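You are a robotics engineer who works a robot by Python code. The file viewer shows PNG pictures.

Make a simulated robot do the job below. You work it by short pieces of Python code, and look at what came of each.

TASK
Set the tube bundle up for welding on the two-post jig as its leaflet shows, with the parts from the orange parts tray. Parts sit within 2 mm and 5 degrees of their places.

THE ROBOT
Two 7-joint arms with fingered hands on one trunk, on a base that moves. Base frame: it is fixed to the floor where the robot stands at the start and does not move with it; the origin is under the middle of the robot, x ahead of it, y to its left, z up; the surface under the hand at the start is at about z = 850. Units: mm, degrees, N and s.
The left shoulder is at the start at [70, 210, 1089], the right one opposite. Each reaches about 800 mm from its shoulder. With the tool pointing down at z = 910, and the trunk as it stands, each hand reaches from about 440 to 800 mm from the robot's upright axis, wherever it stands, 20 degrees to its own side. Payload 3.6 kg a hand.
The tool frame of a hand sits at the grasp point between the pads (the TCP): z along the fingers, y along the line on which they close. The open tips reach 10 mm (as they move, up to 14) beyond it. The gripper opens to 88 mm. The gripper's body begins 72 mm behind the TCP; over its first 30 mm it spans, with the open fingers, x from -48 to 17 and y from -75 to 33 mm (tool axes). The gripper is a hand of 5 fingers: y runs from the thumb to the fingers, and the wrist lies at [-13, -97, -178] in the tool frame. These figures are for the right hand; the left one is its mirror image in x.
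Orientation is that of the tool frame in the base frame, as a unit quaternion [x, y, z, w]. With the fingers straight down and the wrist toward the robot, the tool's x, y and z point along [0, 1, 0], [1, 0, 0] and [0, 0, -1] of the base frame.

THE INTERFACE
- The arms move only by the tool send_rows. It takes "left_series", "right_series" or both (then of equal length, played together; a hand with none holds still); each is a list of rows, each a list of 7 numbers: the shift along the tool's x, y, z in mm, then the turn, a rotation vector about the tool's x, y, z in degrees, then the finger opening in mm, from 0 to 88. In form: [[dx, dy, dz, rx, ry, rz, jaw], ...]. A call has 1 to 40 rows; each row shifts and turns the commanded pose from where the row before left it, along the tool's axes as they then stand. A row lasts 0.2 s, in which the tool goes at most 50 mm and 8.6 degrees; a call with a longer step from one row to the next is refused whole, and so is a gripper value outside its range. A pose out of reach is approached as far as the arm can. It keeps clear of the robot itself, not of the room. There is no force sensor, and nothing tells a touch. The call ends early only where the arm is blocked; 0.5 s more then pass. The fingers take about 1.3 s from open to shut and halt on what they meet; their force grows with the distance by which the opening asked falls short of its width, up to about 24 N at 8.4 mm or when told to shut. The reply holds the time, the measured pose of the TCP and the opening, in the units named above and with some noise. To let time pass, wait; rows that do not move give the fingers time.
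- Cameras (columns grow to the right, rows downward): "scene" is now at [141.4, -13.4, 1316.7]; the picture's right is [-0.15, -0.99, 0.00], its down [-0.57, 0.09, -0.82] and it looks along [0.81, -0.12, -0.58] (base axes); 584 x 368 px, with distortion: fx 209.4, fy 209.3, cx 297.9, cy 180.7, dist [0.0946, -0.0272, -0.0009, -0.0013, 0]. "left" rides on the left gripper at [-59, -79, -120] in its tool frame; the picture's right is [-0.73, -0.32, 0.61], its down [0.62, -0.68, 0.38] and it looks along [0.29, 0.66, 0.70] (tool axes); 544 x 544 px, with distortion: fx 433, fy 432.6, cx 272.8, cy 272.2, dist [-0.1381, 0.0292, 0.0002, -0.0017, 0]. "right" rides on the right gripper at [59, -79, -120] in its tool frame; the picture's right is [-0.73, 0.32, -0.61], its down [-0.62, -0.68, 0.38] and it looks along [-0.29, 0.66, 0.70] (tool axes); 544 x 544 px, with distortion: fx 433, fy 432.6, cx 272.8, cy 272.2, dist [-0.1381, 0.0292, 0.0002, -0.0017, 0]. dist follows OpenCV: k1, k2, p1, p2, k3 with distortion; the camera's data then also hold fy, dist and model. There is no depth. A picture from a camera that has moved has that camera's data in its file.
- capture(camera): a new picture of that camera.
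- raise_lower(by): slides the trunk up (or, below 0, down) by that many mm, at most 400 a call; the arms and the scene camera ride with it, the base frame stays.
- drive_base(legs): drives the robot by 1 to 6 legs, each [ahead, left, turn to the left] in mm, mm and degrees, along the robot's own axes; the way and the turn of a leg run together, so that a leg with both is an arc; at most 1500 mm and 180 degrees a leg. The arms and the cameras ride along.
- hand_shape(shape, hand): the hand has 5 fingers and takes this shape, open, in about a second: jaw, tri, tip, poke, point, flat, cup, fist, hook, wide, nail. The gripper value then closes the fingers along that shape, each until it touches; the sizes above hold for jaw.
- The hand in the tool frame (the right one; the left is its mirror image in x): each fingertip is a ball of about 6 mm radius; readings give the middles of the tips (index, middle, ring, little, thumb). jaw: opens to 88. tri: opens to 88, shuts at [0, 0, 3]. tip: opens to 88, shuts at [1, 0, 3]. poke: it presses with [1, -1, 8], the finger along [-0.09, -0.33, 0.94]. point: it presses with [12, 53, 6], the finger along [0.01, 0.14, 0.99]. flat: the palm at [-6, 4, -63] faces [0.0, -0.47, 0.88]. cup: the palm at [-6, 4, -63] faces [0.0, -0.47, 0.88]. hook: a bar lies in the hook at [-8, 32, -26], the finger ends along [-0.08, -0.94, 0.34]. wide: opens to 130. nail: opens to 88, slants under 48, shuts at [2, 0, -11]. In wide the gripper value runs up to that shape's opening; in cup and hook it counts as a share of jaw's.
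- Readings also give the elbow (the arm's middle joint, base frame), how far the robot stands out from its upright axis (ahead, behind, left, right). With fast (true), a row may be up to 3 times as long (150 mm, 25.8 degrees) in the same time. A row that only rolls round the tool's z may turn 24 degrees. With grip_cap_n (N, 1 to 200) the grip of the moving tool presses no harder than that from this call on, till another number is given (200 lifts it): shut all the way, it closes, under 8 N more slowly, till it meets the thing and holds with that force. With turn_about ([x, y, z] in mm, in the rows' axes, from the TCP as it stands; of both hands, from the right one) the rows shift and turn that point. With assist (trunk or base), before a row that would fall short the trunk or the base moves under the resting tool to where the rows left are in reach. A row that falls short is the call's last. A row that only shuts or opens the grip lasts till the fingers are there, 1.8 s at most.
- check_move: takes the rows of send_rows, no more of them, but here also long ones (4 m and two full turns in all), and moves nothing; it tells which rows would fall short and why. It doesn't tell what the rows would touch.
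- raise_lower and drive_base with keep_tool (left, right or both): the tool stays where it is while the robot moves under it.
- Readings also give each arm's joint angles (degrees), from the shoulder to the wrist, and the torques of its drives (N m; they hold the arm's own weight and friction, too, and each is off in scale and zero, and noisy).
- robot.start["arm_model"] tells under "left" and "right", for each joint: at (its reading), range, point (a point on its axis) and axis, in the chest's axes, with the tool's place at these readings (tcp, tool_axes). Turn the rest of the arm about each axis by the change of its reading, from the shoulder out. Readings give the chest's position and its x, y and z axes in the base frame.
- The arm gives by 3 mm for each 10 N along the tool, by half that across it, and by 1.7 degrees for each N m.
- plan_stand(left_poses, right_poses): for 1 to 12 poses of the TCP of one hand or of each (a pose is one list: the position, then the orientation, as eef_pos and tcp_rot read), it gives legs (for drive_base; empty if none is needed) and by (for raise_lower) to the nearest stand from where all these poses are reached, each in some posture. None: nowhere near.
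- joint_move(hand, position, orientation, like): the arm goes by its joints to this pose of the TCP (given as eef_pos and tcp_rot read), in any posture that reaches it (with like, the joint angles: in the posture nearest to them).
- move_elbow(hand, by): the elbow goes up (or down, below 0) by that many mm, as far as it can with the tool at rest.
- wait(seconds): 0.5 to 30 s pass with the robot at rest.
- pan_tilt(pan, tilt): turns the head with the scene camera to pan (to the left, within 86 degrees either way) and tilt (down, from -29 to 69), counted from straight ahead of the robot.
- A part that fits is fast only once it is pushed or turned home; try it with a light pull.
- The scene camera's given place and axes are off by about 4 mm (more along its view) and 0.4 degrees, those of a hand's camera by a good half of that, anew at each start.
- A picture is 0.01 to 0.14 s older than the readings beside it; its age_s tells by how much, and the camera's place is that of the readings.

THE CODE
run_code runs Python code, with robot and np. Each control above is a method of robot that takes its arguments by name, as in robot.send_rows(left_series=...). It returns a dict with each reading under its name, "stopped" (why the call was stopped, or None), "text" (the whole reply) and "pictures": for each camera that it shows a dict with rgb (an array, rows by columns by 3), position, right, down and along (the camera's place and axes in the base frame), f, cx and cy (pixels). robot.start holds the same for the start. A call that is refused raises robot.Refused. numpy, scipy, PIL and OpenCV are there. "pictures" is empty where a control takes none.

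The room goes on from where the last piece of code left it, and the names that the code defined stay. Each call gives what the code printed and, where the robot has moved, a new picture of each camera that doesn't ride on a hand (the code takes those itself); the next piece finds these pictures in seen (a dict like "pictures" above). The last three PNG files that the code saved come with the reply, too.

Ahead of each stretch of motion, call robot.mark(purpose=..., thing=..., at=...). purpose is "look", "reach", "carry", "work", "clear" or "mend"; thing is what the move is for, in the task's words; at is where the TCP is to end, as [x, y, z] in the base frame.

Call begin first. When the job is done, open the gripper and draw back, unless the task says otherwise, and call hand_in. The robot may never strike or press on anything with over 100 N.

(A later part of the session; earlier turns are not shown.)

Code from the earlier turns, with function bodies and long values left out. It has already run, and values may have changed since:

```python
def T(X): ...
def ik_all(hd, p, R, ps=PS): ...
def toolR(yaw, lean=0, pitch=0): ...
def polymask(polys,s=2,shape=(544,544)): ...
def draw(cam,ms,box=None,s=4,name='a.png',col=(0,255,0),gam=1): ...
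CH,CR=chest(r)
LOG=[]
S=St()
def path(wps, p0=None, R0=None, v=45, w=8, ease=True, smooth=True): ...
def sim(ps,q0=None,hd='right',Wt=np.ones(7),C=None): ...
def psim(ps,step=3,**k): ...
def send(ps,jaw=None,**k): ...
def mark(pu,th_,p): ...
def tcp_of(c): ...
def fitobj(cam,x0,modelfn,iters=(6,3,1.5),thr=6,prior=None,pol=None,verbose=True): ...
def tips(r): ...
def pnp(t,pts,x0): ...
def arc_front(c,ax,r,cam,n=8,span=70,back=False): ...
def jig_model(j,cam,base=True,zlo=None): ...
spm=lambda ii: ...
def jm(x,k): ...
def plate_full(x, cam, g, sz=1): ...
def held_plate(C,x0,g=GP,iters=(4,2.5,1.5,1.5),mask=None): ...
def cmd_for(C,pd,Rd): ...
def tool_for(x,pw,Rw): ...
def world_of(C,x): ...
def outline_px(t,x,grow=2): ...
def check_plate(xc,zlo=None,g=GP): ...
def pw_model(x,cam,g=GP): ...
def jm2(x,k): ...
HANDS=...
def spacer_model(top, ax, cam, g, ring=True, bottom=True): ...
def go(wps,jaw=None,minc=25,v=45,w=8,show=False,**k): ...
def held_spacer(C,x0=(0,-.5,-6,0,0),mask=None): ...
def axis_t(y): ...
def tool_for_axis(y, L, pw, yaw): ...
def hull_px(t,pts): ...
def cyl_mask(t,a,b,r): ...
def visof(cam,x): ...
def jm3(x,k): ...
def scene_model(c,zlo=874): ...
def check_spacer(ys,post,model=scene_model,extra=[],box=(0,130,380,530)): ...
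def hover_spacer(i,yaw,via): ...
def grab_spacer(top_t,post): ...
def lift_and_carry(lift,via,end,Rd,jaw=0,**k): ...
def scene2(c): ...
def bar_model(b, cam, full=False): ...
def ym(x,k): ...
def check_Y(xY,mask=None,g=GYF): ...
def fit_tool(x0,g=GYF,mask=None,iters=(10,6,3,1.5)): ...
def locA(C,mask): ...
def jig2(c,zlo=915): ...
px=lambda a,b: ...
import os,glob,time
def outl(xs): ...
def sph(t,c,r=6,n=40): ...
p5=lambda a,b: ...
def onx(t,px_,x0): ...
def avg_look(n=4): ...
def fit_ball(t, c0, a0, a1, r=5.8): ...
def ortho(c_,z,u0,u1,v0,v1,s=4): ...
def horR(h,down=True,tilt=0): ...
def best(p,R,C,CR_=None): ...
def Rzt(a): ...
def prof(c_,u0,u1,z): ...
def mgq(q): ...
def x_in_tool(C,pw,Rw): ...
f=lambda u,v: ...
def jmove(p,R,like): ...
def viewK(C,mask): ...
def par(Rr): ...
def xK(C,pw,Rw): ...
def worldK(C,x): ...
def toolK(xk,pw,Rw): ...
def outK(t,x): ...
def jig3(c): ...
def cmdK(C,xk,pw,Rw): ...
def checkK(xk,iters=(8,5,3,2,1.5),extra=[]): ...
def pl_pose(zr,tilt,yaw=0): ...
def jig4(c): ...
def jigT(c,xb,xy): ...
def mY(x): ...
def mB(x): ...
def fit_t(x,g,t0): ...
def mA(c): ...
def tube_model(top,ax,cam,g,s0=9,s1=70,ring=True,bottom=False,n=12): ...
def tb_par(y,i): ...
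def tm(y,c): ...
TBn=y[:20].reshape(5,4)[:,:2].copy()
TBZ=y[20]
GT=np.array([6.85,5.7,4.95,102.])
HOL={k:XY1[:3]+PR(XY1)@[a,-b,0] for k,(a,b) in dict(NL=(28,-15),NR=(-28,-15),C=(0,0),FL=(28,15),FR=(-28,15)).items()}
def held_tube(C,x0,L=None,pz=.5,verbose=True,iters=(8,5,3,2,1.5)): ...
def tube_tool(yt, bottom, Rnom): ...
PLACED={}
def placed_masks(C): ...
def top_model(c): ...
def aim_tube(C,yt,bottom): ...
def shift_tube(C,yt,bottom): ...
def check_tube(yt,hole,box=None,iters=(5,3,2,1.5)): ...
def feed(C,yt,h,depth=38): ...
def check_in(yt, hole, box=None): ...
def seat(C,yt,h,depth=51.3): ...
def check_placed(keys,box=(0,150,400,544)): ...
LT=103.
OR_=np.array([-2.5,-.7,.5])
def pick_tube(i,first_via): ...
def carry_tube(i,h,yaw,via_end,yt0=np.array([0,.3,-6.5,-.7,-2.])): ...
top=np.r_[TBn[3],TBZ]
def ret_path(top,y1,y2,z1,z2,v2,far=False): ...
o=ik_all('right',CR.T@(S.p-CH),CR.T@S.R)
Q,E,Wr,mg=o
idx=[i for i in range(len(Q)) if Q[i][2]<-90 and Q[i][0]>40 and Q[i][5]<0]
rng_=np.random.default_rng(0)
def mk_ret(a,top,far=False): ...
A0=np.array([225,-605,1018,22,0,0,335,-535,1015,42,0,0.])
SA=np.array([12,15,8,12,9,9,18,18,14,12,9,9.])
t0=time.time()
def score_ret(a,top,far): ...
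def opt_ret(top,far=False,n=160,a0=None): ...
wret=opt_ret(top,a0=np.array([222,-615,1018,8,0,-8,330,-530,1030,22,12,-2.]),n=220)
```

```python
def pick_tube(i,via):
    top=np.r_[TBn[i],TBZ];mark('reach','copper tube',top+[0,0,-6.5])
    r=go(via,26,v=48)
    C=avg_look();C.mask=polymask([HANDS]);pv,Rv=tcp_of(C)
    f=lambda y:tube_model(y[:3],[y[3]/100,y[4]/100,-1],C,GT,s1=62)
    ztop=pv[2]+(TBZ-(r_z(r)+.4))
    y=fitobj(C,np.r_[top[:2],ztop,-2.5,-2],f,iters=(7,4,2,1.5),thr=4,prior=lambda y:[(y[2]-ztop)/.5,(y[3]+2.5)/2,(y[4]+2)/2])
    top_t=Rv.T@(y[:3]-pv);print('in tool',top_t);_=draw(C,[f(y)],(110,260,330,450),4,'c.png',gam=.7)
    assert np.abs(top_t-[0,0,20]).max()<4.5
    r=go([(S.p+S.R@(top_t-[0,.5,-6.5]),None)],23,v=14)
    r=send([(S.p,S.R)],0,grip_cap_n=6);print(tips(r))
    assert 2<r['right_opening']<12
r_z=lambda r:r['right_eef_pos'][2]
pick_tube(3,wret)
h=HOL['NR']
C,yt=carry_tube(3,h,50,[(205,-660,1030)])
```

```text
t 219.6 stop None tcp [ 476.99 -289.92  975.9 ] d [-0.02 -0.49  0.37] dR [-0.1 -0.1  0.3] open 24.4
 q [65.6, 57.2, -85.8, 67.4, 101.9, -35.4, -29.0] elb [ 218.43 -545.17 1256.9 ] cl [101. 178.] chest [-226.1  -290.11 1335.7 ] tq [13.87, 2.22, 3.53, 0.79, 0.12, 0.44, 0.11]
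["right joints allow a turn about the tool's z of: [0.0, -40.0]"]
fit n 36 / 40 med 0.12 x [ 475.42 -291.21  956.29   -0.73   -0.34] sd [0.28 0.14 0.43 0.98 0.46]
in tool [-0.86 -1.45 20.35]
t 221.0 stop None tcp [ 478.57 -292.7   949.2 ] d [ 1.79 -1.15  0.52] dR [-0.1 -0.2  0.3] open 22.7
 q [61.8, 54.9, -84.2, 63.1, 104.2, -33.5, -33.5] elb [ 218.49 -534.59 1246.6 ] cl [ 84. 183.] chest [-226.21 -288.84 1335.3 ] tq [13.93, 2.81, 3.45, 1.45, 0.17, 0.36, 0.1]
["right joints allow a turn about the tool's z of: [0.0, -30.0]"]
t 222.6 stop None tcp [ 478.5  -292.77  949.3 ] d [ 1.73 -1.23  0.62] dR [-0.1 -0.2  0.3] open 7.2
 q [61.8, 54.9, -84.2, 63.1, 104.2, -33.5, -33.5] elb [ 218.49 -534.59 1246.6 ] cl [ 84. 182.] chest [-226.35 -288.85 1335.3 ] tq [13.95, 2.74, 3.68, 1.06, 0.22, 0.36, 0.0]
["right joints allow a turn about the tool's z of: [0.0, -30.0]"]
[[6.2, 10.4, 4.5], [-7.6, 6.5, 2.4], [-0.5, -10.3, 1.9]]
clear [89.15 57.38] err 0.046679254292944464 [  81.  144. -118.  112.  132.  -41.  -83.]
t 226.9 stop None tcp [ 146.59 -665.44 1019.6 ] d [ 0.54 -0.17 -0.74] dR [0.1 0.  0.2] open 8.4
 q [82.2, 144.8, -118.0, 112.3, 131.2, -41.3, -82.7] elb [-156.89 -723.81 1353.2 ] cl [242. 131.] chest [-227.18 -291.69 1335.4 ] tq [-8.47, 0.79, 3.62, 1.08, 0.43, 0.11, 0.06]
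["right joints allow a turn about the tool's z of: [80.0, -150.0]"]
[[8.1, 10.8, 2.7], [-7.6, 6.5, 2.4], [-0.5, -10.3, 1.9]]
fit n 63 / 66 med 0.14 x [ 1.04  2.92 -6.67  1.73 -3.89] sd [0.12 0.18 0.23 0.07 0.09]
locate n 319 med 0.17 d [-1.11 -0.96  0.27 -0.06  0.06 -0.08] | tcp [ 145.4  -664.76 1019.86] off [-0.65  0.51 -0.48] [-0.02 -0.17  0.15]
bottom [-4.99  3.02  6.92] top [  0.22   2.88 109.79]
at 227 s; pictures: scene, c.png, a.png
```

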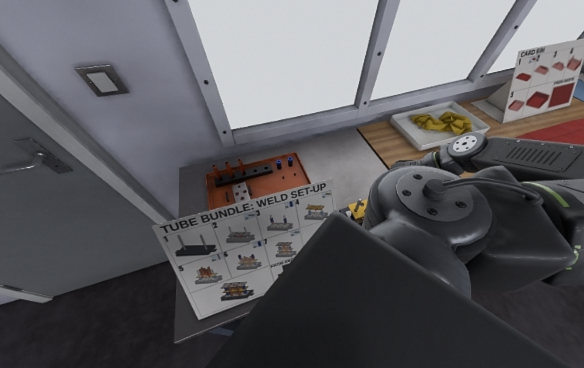

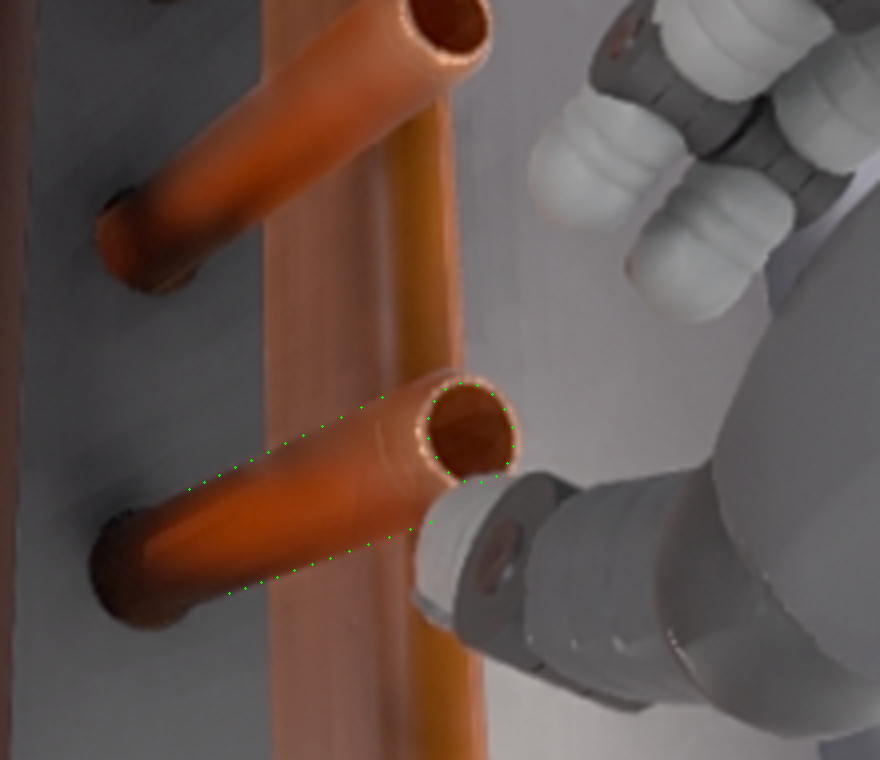

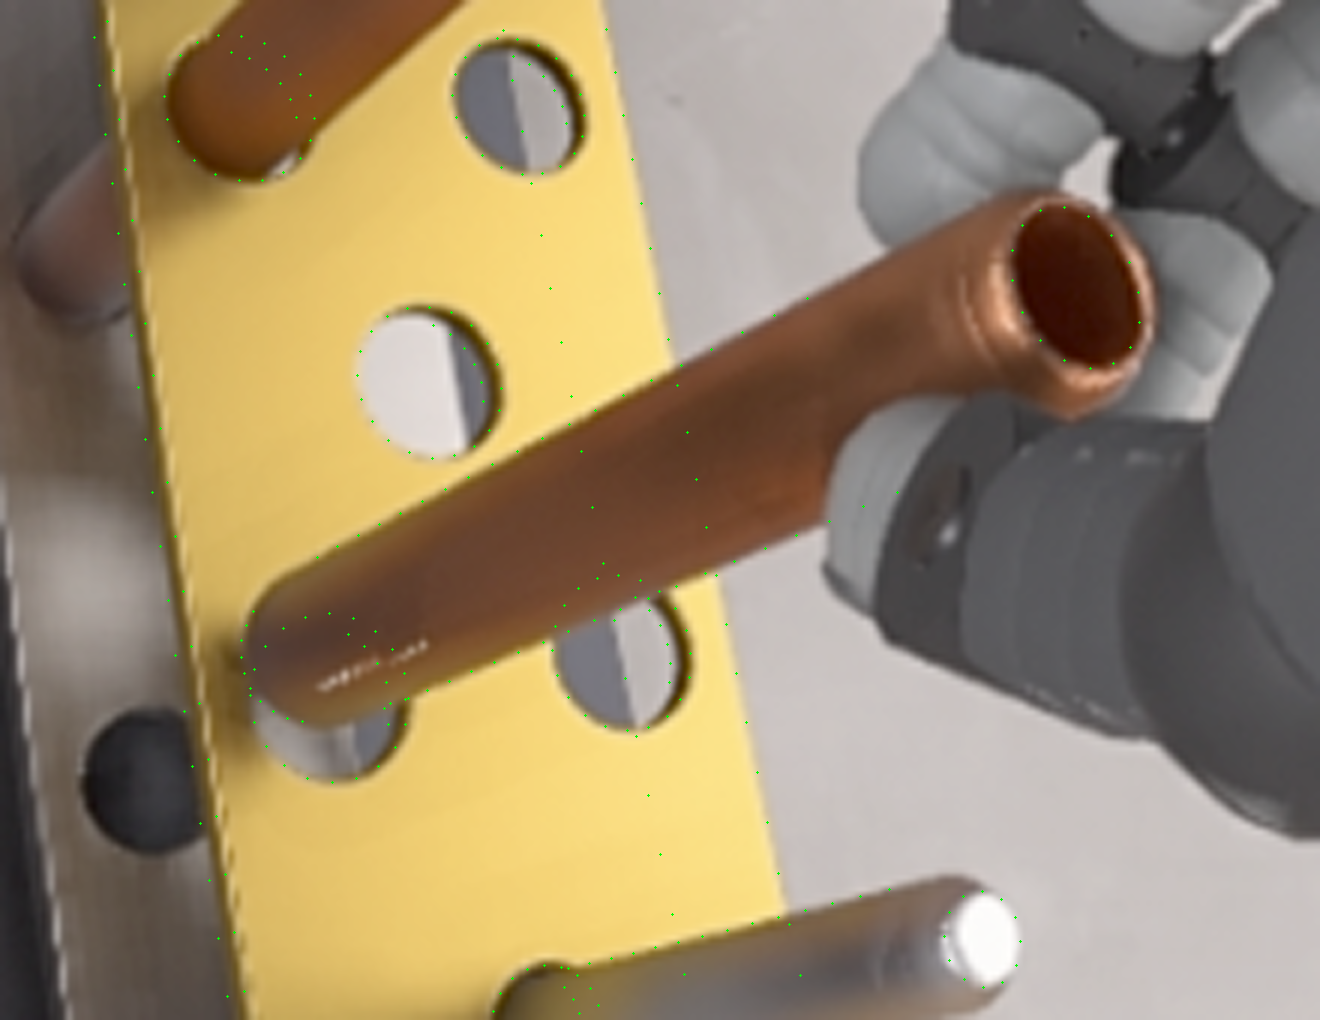

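```python
def centre_tube(C,yt,h,tol=1.6):
    for k in range(3):
        if np.linalg.norm(C.bot[:2])<tol and C.bot[2]<8.5: return C,yt
        r=go([shift_tube(C,yt,h+[0,0,3])],0,v=4.5)
        C,yt=check_tube(yt,h)
    assert np.linalg.norm(C.bot[:2])<tol;return C,yt
C,yt=centre_tube(C,yt,h)
feed(C,yt,h)
C,yt=check_in(yt,h)
```

```text
t 227.8 stop None tcp [ 149.98 -669.63 1016.  ] d [-1.06 -1.34 -0.42] dR [0.1 0.  0.2] open 8.3
 q [83.0, 143.7, -118.5, 110.6, 131.3, -41.7, -82.8] elb [-147.37 -726.5  1348.1 ] cl [244. 137.] chest [-227.46 -291.71 1335.4 ] tq [-7.24, 0.29, 3.3, 1.3, 0.39, 0.1, 0.08]
["right joints allow a turn about the tool's z of: [80.0, -150.0]"]
fit n 62 / 66 med 0.15 x [ 1.48  2.56 -6.78  1.44 -3.13] sd [0.12 0.18 0.23 0.07 0.09]
locate n 298 med 0.17 d [-0.78  0.37  0.8  -0.04 -0.02 -0.07] | tcp [ 149.83 -668.38 1015.81] off [-1.21 -0.09 -0.61] [0.09 0.17 0.16]
bottom [-0.45  0.3   2.96] top [  4.11  -0.75 105.86]
t 229.9 stop None tcp [ 145.14 -668.54  974.3 ] d [-2.1  -0.93 -1.28] dR [0.  0.2 0.1] open 6.3
 q [87.3, 142.5, -126.8, 107.9, 132.5, -36.3, -90.3] elb [-144.04 -727.37 1329.8 ] cl [235. 141.] chest [-227.71 -291.24 1334.4 ] tq [-7.51, -0.21, 3.3, 1.46, 0.32, 0.15, 0.04]
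["right joints allow a turn about the tool's z of: [80.0, -160.0]"]
8 [[8.0, 10.1, 3.1], [-7.6, 6.5, 2.4], [-0.4, -11.3, 1.9]]
locate n 233 med 0.25 d [-0.31 -0.47 -0.16  0.04  0.1  -0.05] | tcp [ 146.24 -667.44  974.21] off [-1.    0.17 -1.37] [-0.03  0.11  0.17]
fit n 44 / 48 med 0.07 x [ 1.95  1.69 -7.1  -0.38 -0.25] sd [0.21 0.33 0.42 0.17 0.26]
bottom [  0.64  -0.64 -38.5 ] top [-0.73 -0.11 64.49] yt [ 1.95  1.69 -7.1   0.79 -2.83]
at 230 s; pictures: scene, a.png
```

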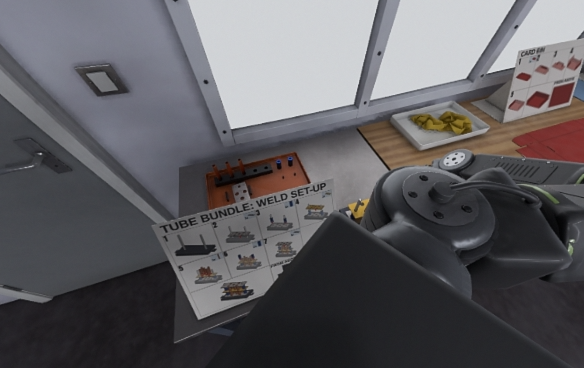

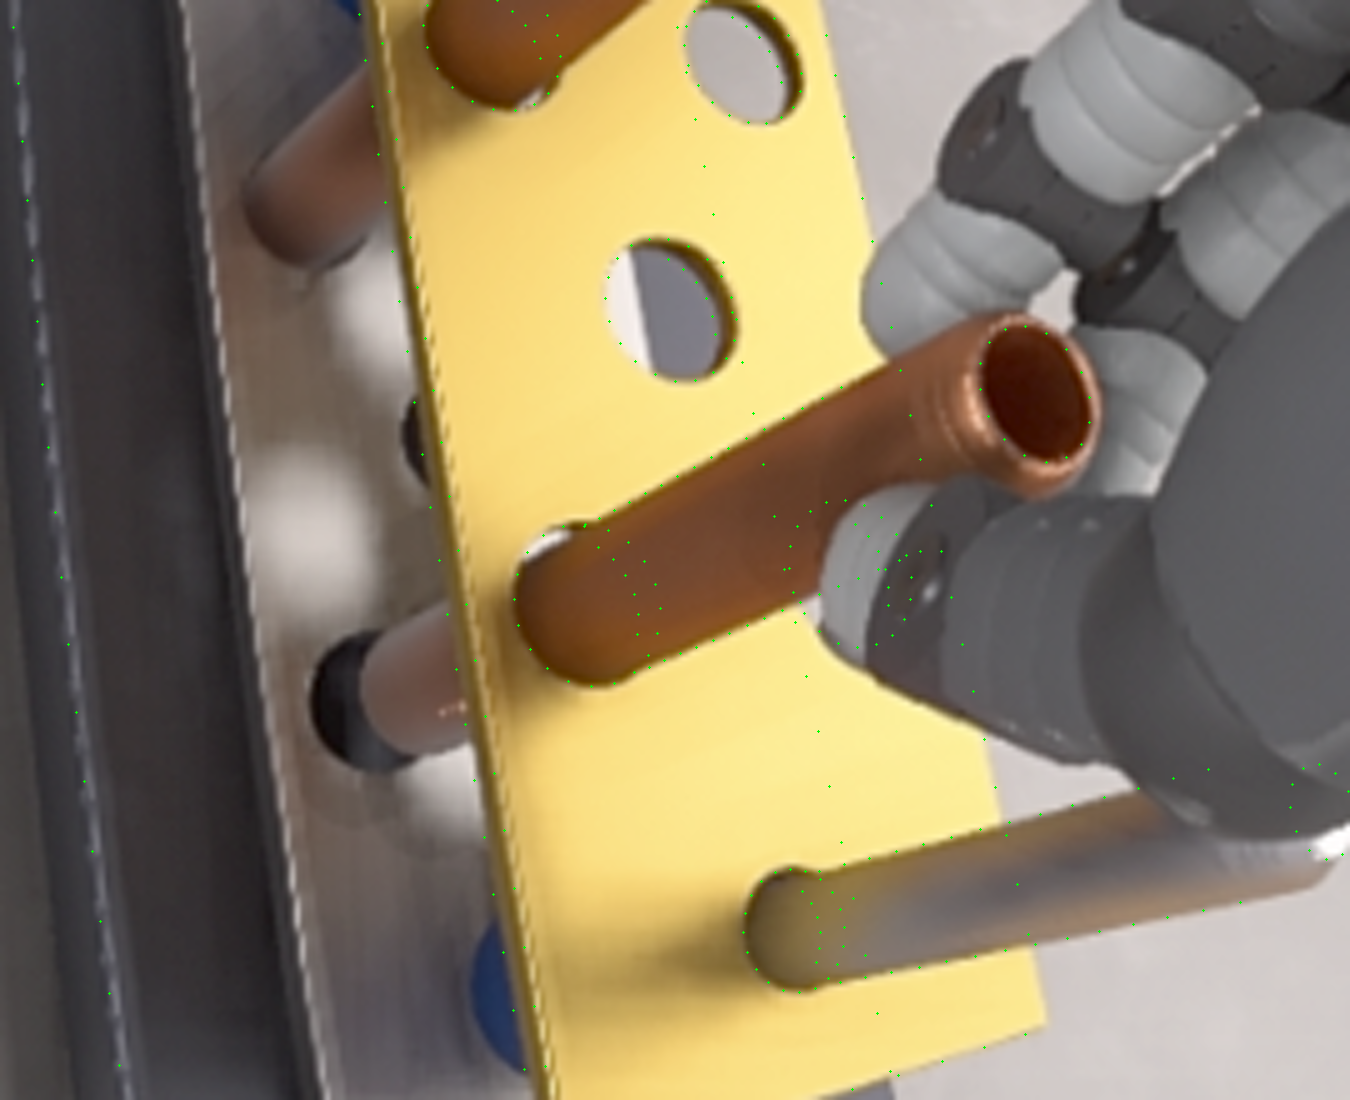

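```python
def release_tube(key,C,yt):
    h=HOL[key];C,yt=seat(C,yt,h,51.6)
    assert C.top[2]<53.2
    mark('clear','copper tube',S.p+[0,0,45])
    r=send([(S.p,S.R)],16);print(tips(r));PLACED[key]=h
    return check_placed([key])
C=release_tube('NR',C,yt)
def ret2(a,top,far):
    p=S.p.copy();R=S.R.copy()
    return [(p+[0,0,22],R),(p+[10,1,46],R)]+mk_ret(a,top,far)
def plan_ret(i,A,n=200):
    top=np.r_[TBn[i],TBZ];far=i<3
    def sc(a):
        ps=path(ret2(a,top,far),v=48);o=sim(ps);mq=min(x[0][0] for x in o[1:] if x[0][1]>70);mc=np.min([x[2] for x in o],0)
        return min(mq,80)-max(0,50-mc[1])*2-max(0,80-mc[0])-max(x[1] for x in o)*5-2.*(((a-A)/SA)**2).sum()**.5-1.5*len(ps),mq,mc,o[-1][0],len(ps)
    best=(sc(A),A)
    if not(best[0][1]>75 and best[0][2][1]>48 and best[0][2][0]>70):
        for k in range(n):
            a=best[1]+SA*rng_.normal(size=12)*.4*(rng_.random(12)<.6);a[2]=max(a[2],1008);s=sc(a)
            if s[0]>best[0][0]:best=(s,a)
    print(best[0],np.round(best[1]));return ret2(best[1],top,far)
wret=plan_ret(2,np.array([225,-635,1018,48,0,0,330,-540,1020,52,0,0.]));psim(path(wret,v=48),1)
```

```text
t 231.3 stop None tcp [ 148.08 -668.02  961.4 ] d [ 0.21 -0.55 -1.07] dR [-0.2  0.1  0.1] open 6.9
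 q [89.2, 141.4, -129.0, 106.0, 132.2, -36.2, -90.7] elb [-137.29 -730.85 1317.8 ] cl [233. 144.] chest [-227.65 -291.16 1334.4 ] tq [-7.42, -0.5, 3.16, 1.43, 0.3, 0.19, 0.04]
["right joints allow a turn about the tool's z of: [80.0, -160.0]"]
locate n 230 med 0.27 d [-0.67 -0.75 -0.03 -0.08  0.08 -0.17] | tcp [ 147.19 -667.37  961.71] off [-0.68  0.1  -0.76] [-0.15 -0.16  0.15]
fit n 42 / 48 med 0.09 x [ 1.94  1.73 -7.21 -0.18 -0.16] sd [0.21 0.32 0.41 0.17 0.25]
bottom [ -0.24  -0.44 -50.88] top [ 0.31 -0.03 52.11] yt [ 1.94  1.73 -7.21  1.16 -3.28]
t 233.0 stop None tcp [ 148.08 -668.02  961.6 ] d [ 0.21 -0.55 -0.87] dR [-0.2  0.1  0.1] open 17.0
 q [89.2, 141.4, -128.9, 106.0, 132.2, -36.1, -90.7] elb [-137.29 -730.85 1317.8 ] cl [233. 144.] chest [-227.65 -291.16 1334.4 ] tq [-7.49, -0.33, 3.1, 1.69, 0.3, 0.08, 0.07]
["right joints allow a turn about the tool's z of: [80.0, -160.0]"]
[[6.4, 14.4, 3.4], [-8.3, 13.1, 3.0], [0.1, -13.4, 2.3]]
locate n 216 med 0.3 d [-0.62 -0.59  0.09 -0.06  0.03 -0.15] | tcp [ 147.34 -667.38  961.66] off [-0.53  0.09 -0.8 ] [-0.14 -0.14  0.15]
NR top [ 0.11 -0.49 50.92]
(np.float64(55.72137113034175), np.float64(80.96737669396124), array([110.24,  80.41]), array([  75.73,   49.86, -102.34,   63.6 ,  108.45,  -30.01,  -25.34]), 14) [ 225. -641. 1021.   48.    1.   -4.  337. -553. 1022.   61.    3.   -7.]
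0 [ 148. -667.  986.] [  85.  142. -125.  109.  133.  -37.  -88.] err 0.0 cl [235. 138.] elb [-144. -730. 1336.]
1 [ 179. -660. 1016.] [  82.  139. -118.  110.  134.  -37.  -82.] err 0.0 cl [227. 137.] elb [-124. -734. 1351.]
2 [ 223. -642. 1021.] [  81.  132. -116.  108.  135.  -34.  -76.] err 0.0 cl [207. 137.] elb [ -85. -740. 1350.]
3 [ 264. -618. 1021.] [  83.  123. -115.  104.  136.  -36.  -74.] err 0.0 cl [191. 132.] elb [ -40. -741. 1341.]
4 [ 303. -589. 1022.] [  85.  115. -114.   99.  137.  -37.  -74.] err 0.0 cl [181. 121.] elb [   3. -736. 1332.]
5 [ 336. -555. 1022.] [  87.  107. -115.   94.  139.  -39.  -74.] err 0.0 cl [172. 109.] elb [  45. -724. 1325.]
6 [ 359. -513. 1021.] [  83.  101. -112.   96.  132.  -34.  -63.] err 0.0 cl [151.  88.] elb [  78. -710. 1327.]
7 [ 376. -468. 1019.] [  81.   94. -108.   97.  120.  -30.  -47.] err 0.0 cl [133.  80.] elb [ 107. -693. 1325.]
8 [ 391. -423. 1017.] [  81.   87. -107.   97.  107.  -29.  -31.] err 0.0 cl [123.  93.] elb [ 138. -671. 1319.]
9 [ 409. -378. 1013.] [  82.   79. -107.   94.  100.  -30.  -21.] err 0.0 cl [122. 110.] elb [ 168. -641. 1314.]
10 [ 425. -334. 1008.] [  82.   71. -107.   88.   99.  -29.  -17.] err 0.0 cl [124. 127.] elb [ 195. -607. 1308.]
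11 [ 444. -290.  999.] [  81.   62. -106.   81.  101.  -29.  -17.] err 0.0 cl [126. 145.] elb [ 217. -567. 1300.]
12 [ 468. -253.  983.] [  77.   53. -104.   68.  106.  -29.  -22.] err 0.0 cl [118. 170.] elb [ 232. -520. 1283.]
13 [ 476. -243.  976.] [  76.   50. -102.   64.  108.  -30.  -25.] err 0.0 cl [110. 178.] elb [ 235. -505. 1275.]
min clearance [110.  80.] max err 0.0
at 233 s; pictures: scene, a.png, b.png
```

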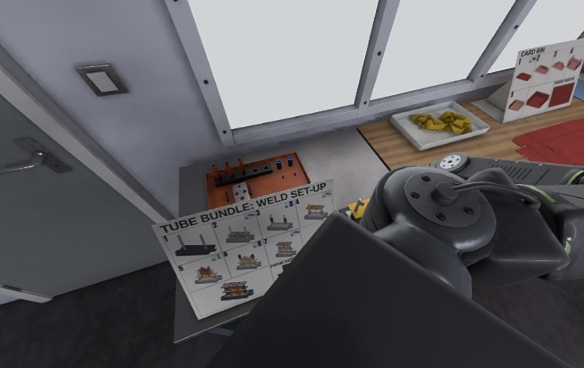

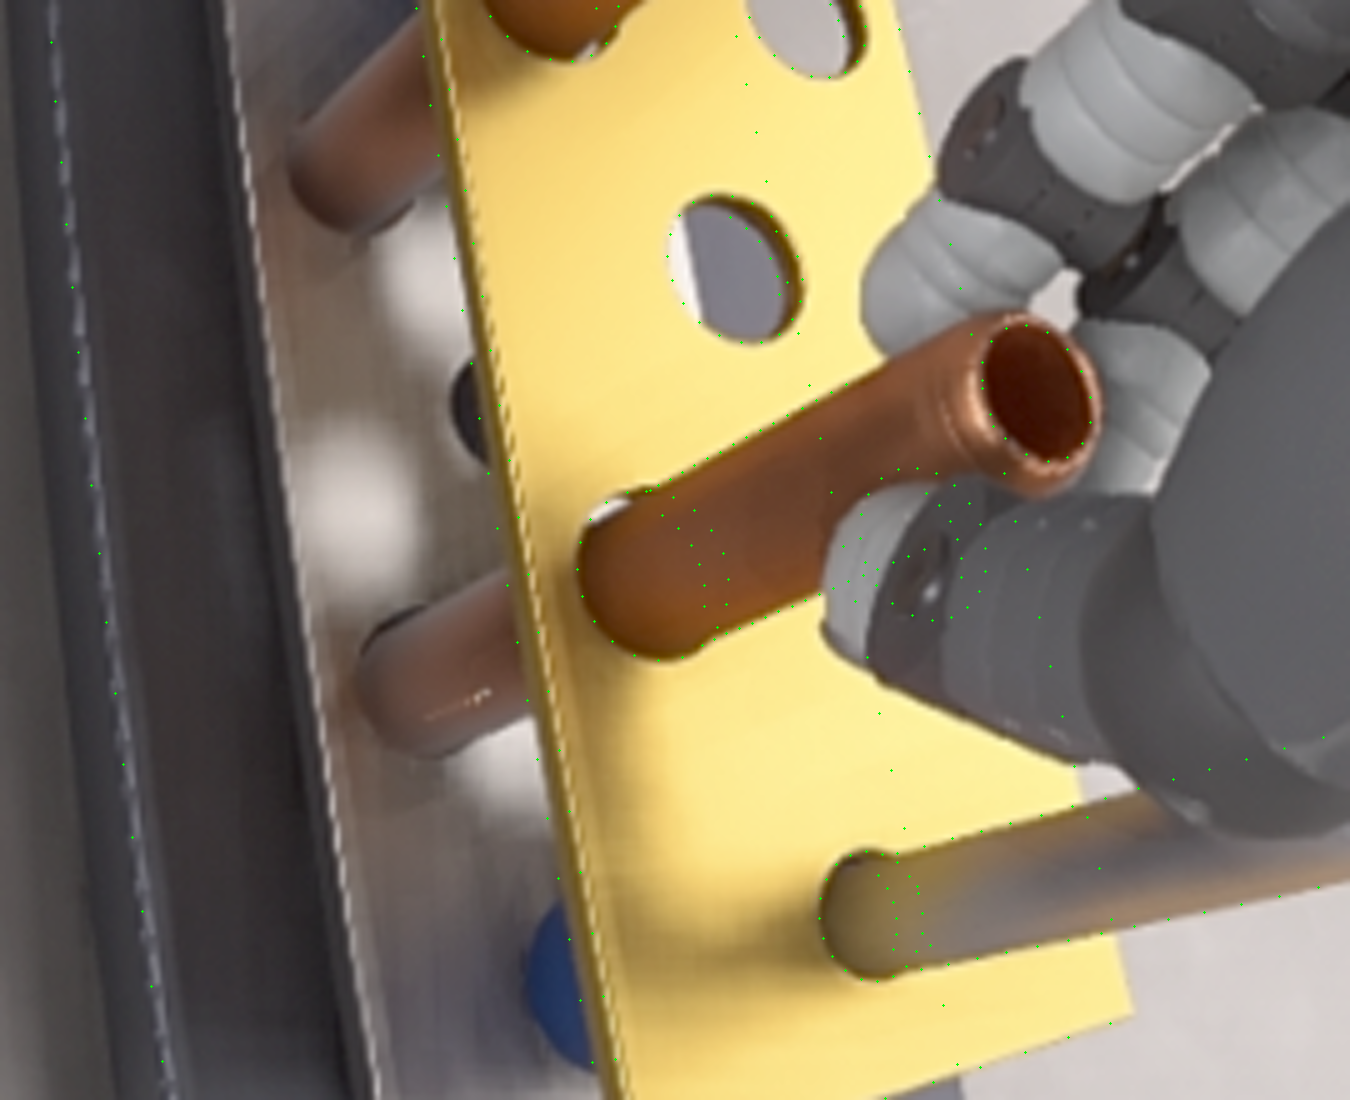

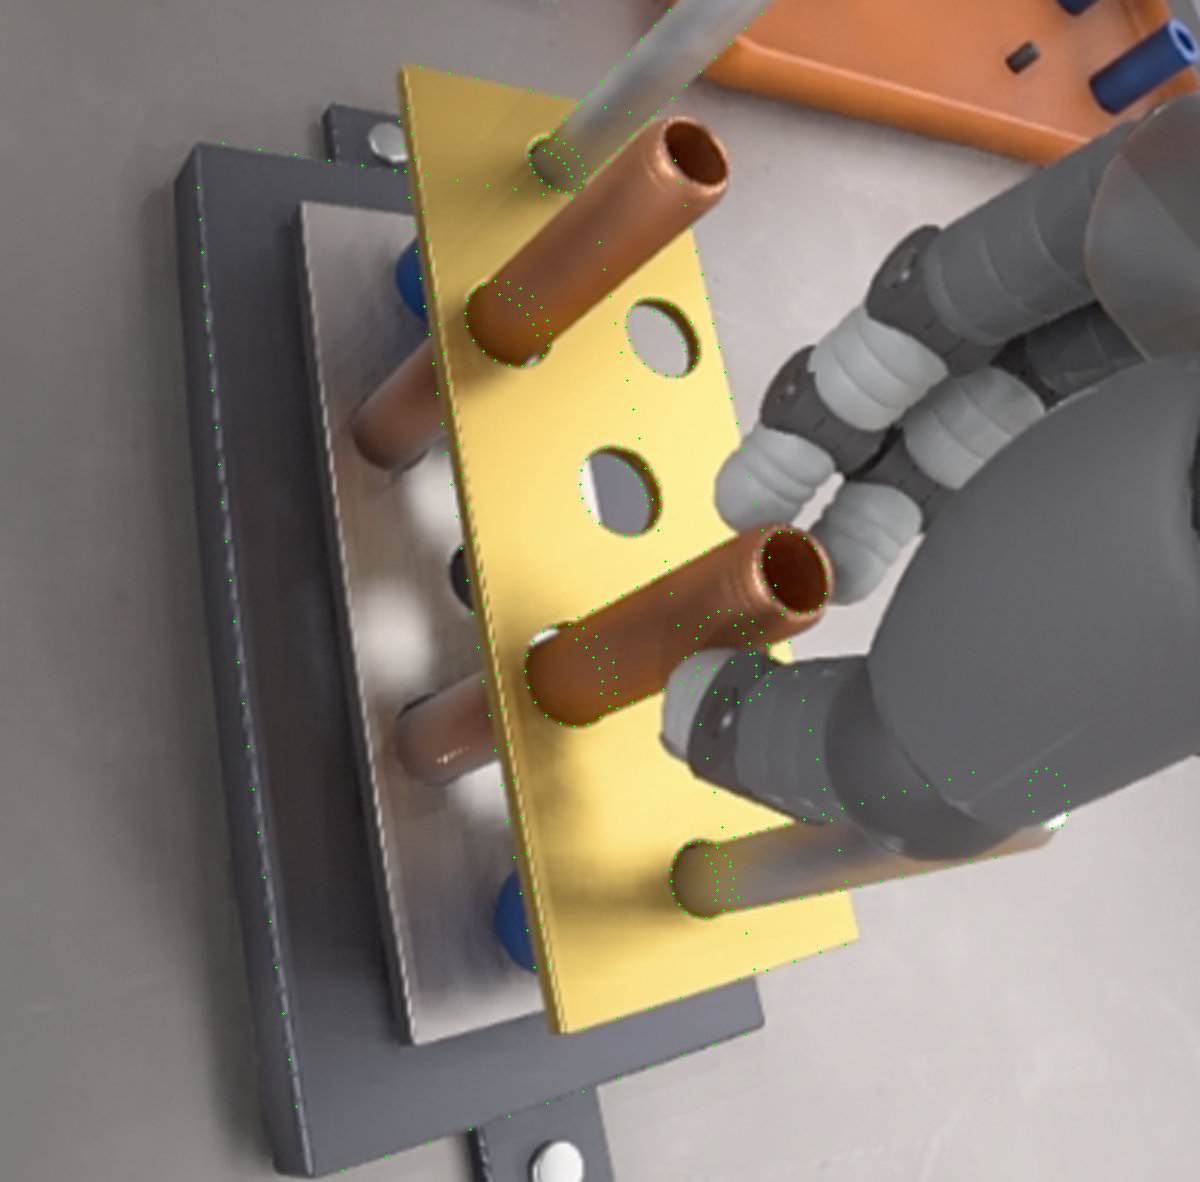

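```python
pick_tube(2,wret)
h=HOL['C'];OJ=np.array([-.6,.4,-.4])
C,yt=carry_tube(2,h,33,[(215,-632,1030)],yt0=np.array([.3,1.2,-6.6,0,-3.]))
```

```text
t 236.4 stop None tcp [ 476.31 -242.79  975.3 ] d [ 0.18  0.55 -0.23] dR [ 0.2  0.3 -0.2] open 27.1
 q [75.7, 50.8, -101.9, 65.1, 107.0, -29.8, -23.9] elb [ 230.4  -506.93 1273.2 ] cl [110. 177.] chest [-226.75 -289.95 1334.  ] tq [15.61, 0.77, 3.23, 0.27, 0.03, 0.47, 0.14]
["right joints allow a turn about the tool's z of: [0.0, -40.0]"]
fit n 34 / 40 med 0.06 x [ 475.33 -246.28  955.8    -0.97   -0.4 ] sd [0.27 0.13 0.42 0.95 0.44]
in tool [-1.69 -2.31 19.48]
t 238.4 stop None tcp [ 476.17 -247.13  948.2 ] d [-0.02 -0.51 -1.34] dR [ 0.1  0.2 -0.2] open 20.8
 q [71.3, 49.3, -99.6, 61.6, 109.0, -28.3, -28.2] elb [ 231.94 -502.34 1261.3 ] cl [ 95. 180.] chest [-226.43 -289.57 1334.  ] tq [16.33, 2.11, 3.16, 0.6, 0.05, 0.46, 0.09]
["right joints allow a turn about the tool's z of: [0.0, -30.0]"]
t 239.6 stop None tcp [ 476.03 -247.14  948.3 ] d [-0.16 -0.52 -1.24] dR [ 0.1  0.2 -0.2] open 4.9
 q [71.3, 49.4, -99.6, 61.6, 109.0, -28.3, -28.2] elb [ 231.94 -502.34 1261.3 ] cl [ 95. 180.] chest [-226.43 -289.57 1334.  ] tq [16.34, 1.98, 3.34, 0.72, 0.06, 0.4, 0.08]
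["right joints allow a turn about the tool's z of: [0.0, -30.0]"]
[[8.0, 8.1, 3.8], [-6.8, 9.2, 3.0], [0.4, -11.2, 2.5]]
clear [100.66  55.63] err 0.03509488295273344 [  80.  146. -120.  123.  115.  -23.  -54.]
t 243.9 stop None tcp [ 160.02 -638.94 1021.5 ] d [-0.95 -0.98  0.91] dR [ 0.3  0.2 -0.1] open 3.4
 q [81.1, 147.0, -119.8, 122.9, 114.9, -24.0, -54.0] elb [-165.33 -720.32 1357.3 ] cl [204. 123.] chest [-228.43 -290.23 1334.5 ] tq [-8.68, 0.57, 3.15, 1.64, 0.27, 0.29, 0.05]
["right joints allow a turn about the tool's z of: [10.0, -180.0]"]
[[8.0, 5.7, 3.6], [-8.1, 9.0, 3.4], [0.4, -11.2, 2.5]]
fit n 63 / 66 med 0.13 x [-0.81  1.31 -6.56 -0.86 -1.66] sd [0.12 0.18 0.23 0.07 0.08]
locate n 270 med 0.15 d [-1.05 -0.62 -0.49 -0.06  0.03 -0.09] | tcp [ 159.11 -637.1  1020.23] off [-1.86  0.86 -0.36] [ 0.12  0.12 -0.03]
bottom [ 2.1  -0.19  7.04] top [ -0.54  -0.43 110.01]
at 244 s; pictures: scene, c.png, a.png
```

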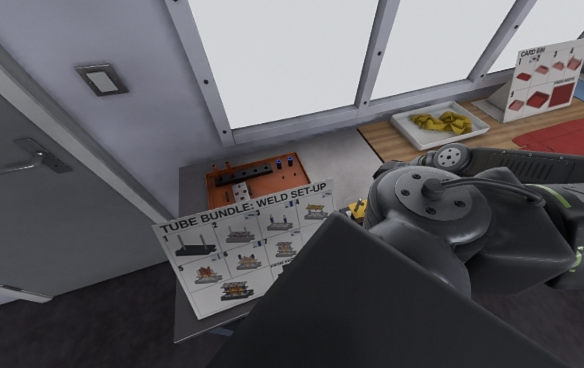

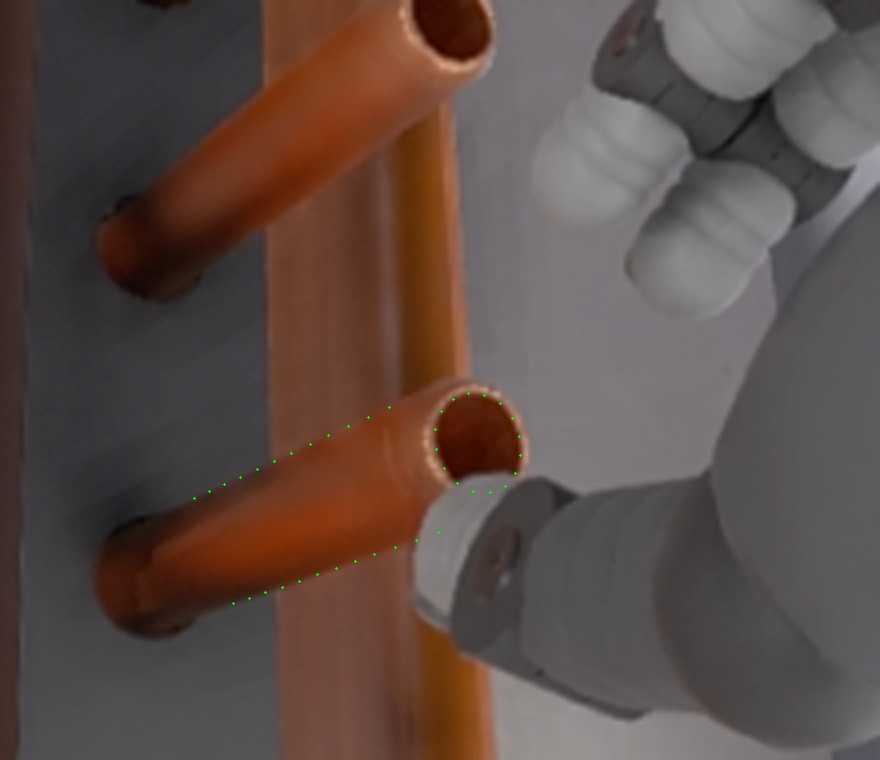

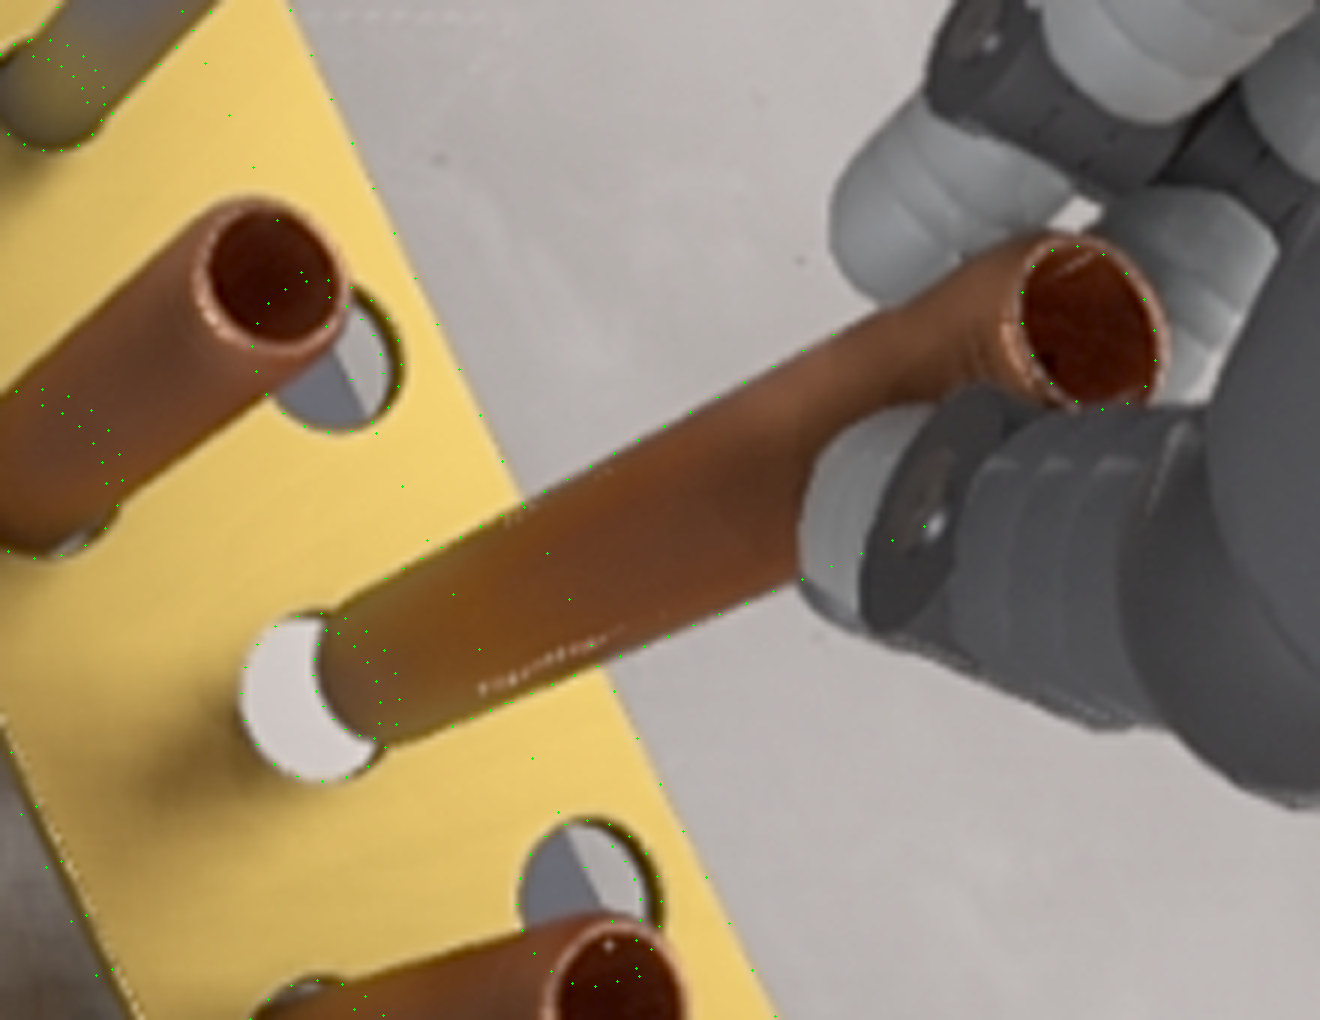

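```python
C,yt=centre_tube(C,yt,h)
feed(C,yt,h)
C,yt=check_in(yt,h)
```

```text
t 245.3 stop None tcp [ 158.59 -638.77 1015.8 ] d [-0.29 -1.01 -0.75] dR [ 0.3  0.2 -0.1] open 3.4
 q [79.9, 145.8, -121.4, 122.3, 117.8, -21.7, -57.0] elb [-160.77 -722.36 1366.1 ] cl [204. 123.] chest [-228.83 -290.55 1337.6 ] tq [-7.1, 0.45, 2.85, 1.45, 0.16, 0.35, 0.09]
["right joints allow a turn about the tool's z of: [60.0, -180.0]"]
fit n 63 / 66 med 0.1 x [-0.81  1.29 -6.63 -0.83 -1.67] sd [0.12 0.18 0.23 0.06 0.08]
locate n 265 med 0.13 d [-0.72 -1.13 -0.2  -0.16 -0.03 -0.11] | tcp [ 157.15 -637.17 1016.14] off [-1.72  0.59 -0.41] [0.19 0.18 0.01]
bottom [-0.04 -0.12  3.  ] top [ -2.52  -0.52 105.97]
t 247.3 stop None tcp [ 161.69 -637.74  976.1 ] d [ 0.46 -0.46  0.49] dR [-0.  -0.1 -0.1] open 2.8
 q [81.0, 139.6, -128.2, 118.0, 120.1, -16.1, -60.3] elb [-129.26 -731.9  1351.7 ] cl [191. 126.] chest [-228.33 -291.5  1334.3 ] tq [-7.23, 0.5, 3.0, 1.82, 0.12, 0.31, 0.09]
["right joints allow a turn about the tool's z of: [60.0, -180.0]"]
8 [[8.0, 5.7, 3.6], [-8.1, 9.0, 3.4], [0.4, -11.2, 2.5]]
locate n 237 med 0.22 d [-0.71 -1.   -0.05 -0.04  0.05 -0.05] | tcp [ 160.53 -636.98  975.49] off [-0.7   0.29 -0.12] [-0.1  -0.01  0.01]
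fit n 44 / 48 med 0.06 x [-1.27  1.57 -6.42 -0.08 -0.08] sd [0.22 0.33 0.44 0.18 0.25]
bottom [ -0.9    0.11 -37.88] top [ 1.49 -0.5  65.09] yt [-1.27  1.57 -6.42  0.53 -2.61]
at 247 s; pictures: scene, a.png
```

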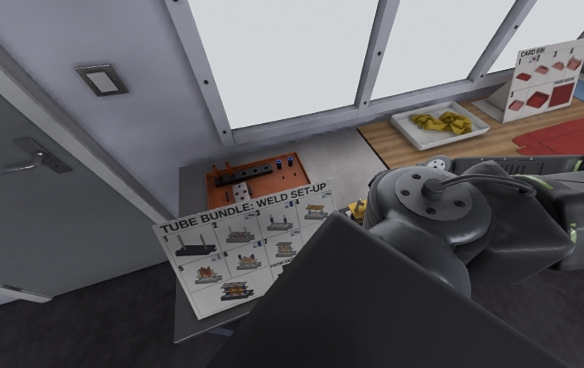

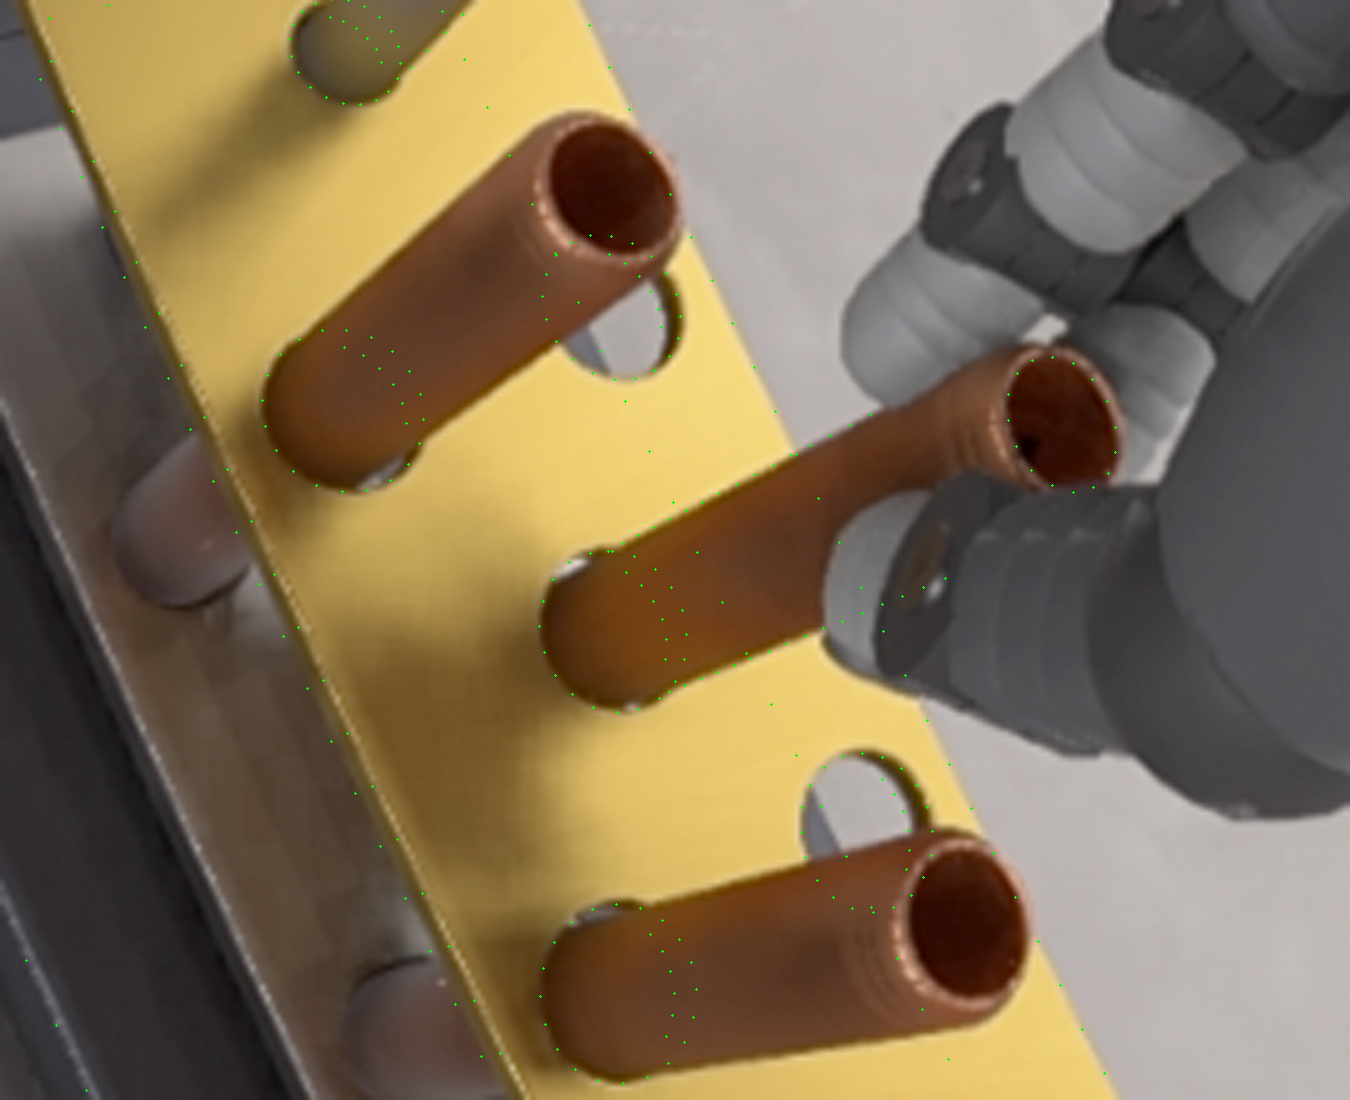

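```python
def release_tube(key,C,yt,depth=51.6,op=16):
    h=HOL[key];C,yt=seat(C,yt,h,depth)
    assert C.top[2]<LT-depth+1.8
    mark('clear','copper tube',S.p+[0,0,45])
    r=send([(S.p,S.R)],op);print(tips(r));PLACED[key]=h
    return check_placed([key])
C=release_tube('C',C,yt,50.5,14)
wret=plan_ret(1,np.array([230,-625,1018,38,0,0,335,-545,1022,50,0,0.]));psim(path(wret,v=48),2)
```

```text
t 248.8 stop None tcp [ 160.71 -637.82  962.6 ] d [ 0.81 -1.   -0.37] dR [-0.3 -0.1 -0.1] open 2.8
 q [84.0, 139.9, -131.6, 117.0, 118.9, -14.5, -62.2] elb [-132.35 -729.67 1340.7 ] cl [188. 125.] chest [-228.61 -291.52 1334.3 ] tq [-6.5, -0.04, 2.89, 1.94, 0.11, 0.36, 0.01]
["right joints allow a turn about the tool's z of: [60.0, -190.0]"]
locate n 229 med 0.24 d [-0.64 -0.77 -0.9  -0.08  0.14 -0.02] | tcp [ 158.63 -636.51  962.11] off [-1.27  0.3  -0.86] [-0.45 -0.11 -0.16]
fit n 42 / 48 med 0.1 x [-1.51  1.85 -6.06 -0.09 -0.31] sd [0.21 0.31 0.43 0.18 0.25]
bottom [ -0.23  -0.49 -51.57] top [-0.19  0.   51.43] yt [-1.51  1.85 -6.06  0.66 -2.67]
t 250.4 stop None tcp [ 160.77 -637.74  962.7 ] d [ 0.87 -0.93 -0.27] dR [-0.3 -0.1 -0.1] open 13.1
 q [84.0, 139.9, -131.6, 117.0, 118.9, -14.5, -62.2] elb [-132.35 -729.67 1340.7 ] cl [188. 125.] chest [-228.55 -291.45 1334.3 ] tq [-7.12, 0.23, 2.72, 2.04, 0.06, 0.27, 0.05]
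["right joints allow a turn about the tool's z of: [60.0, -190.0]"]
[[8.5, 12.9, 3.3], [-8.1, 14.0, 3.8], [0.2, -13.6, 2.3]]
locate n 224 med 0.21 d [-0.57 -0.69 -0.76 -0.05  0.11 -0.  ] | tcp [ 158.79 -636.42  962.1 ] off [-1.11  0.39 -0.87] [-0.41 -0.1  -0.15]
C top [-0.15  0.69 51.61]
(np.float64(54.11401625838661), np.float64(80.34918878652985), array([105.51,  80.97]), array([  75.7 ,   42.98, -101.58,   58.97,  105.25,  -30.67,  -20.6 ]), 15) [ 231. -626. 1014.   39.    1.   -8.  337. -547. 1031.   59.   -0.   -1.]
0 [ 160. -637.  986.] [  80.  141. -127.  120.  120.  -15.  -60.] err 0.0 cl [191. 122.] elb [-136. -732. 1357.]
2 [ 234. -625. 1014.] [  87.  134. -120.  112.  125.  -27.  -62.] err 0.0 cl [184. 126.] elb [ -98. -740. 1328.]
4 [ 310. -577. 1028.] [  85.  115. -112.  104.  123.  -34.  -57.] err 0.1 cl [164. 100.] elb [   4. -736. 1333.]
6 [ 362. -503. 1029.] [  83.  100. -108.   99.  116.  -35.  -47.] err 0.0 cl [145.  81.] elb [  82. -708. 1329.]
8 [ 394. -418. 1017.] [  82.   86. -107.   96.  104.  -30.  -27.] err 0.1 cl [123.  96.] elb [ 141. -667. 1319.]
10 [ 420. -330. 1009.] [  82.   71. -107.   90.   96.  -29.  -14.] err 0.0 cl [122. 121.] elb [ 193. -608. 1309.]
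12 [ 445. -243.  998.] [  81.   55. -106.   77.   97.  -29.  -10.] err 0.0 cl [127. 146.] elb [ 230. -532. 1296.]
14 [ 475. -197.  976.] [  76.   43. -102.   59.  105.  -31.  -21.] err 0.1 cl [106. 177.] elb [ 239. -469. 1269.]
min clearance [106.  81.] max err 0.1
at 250 s; pictures: scene, a.png, b.png
```

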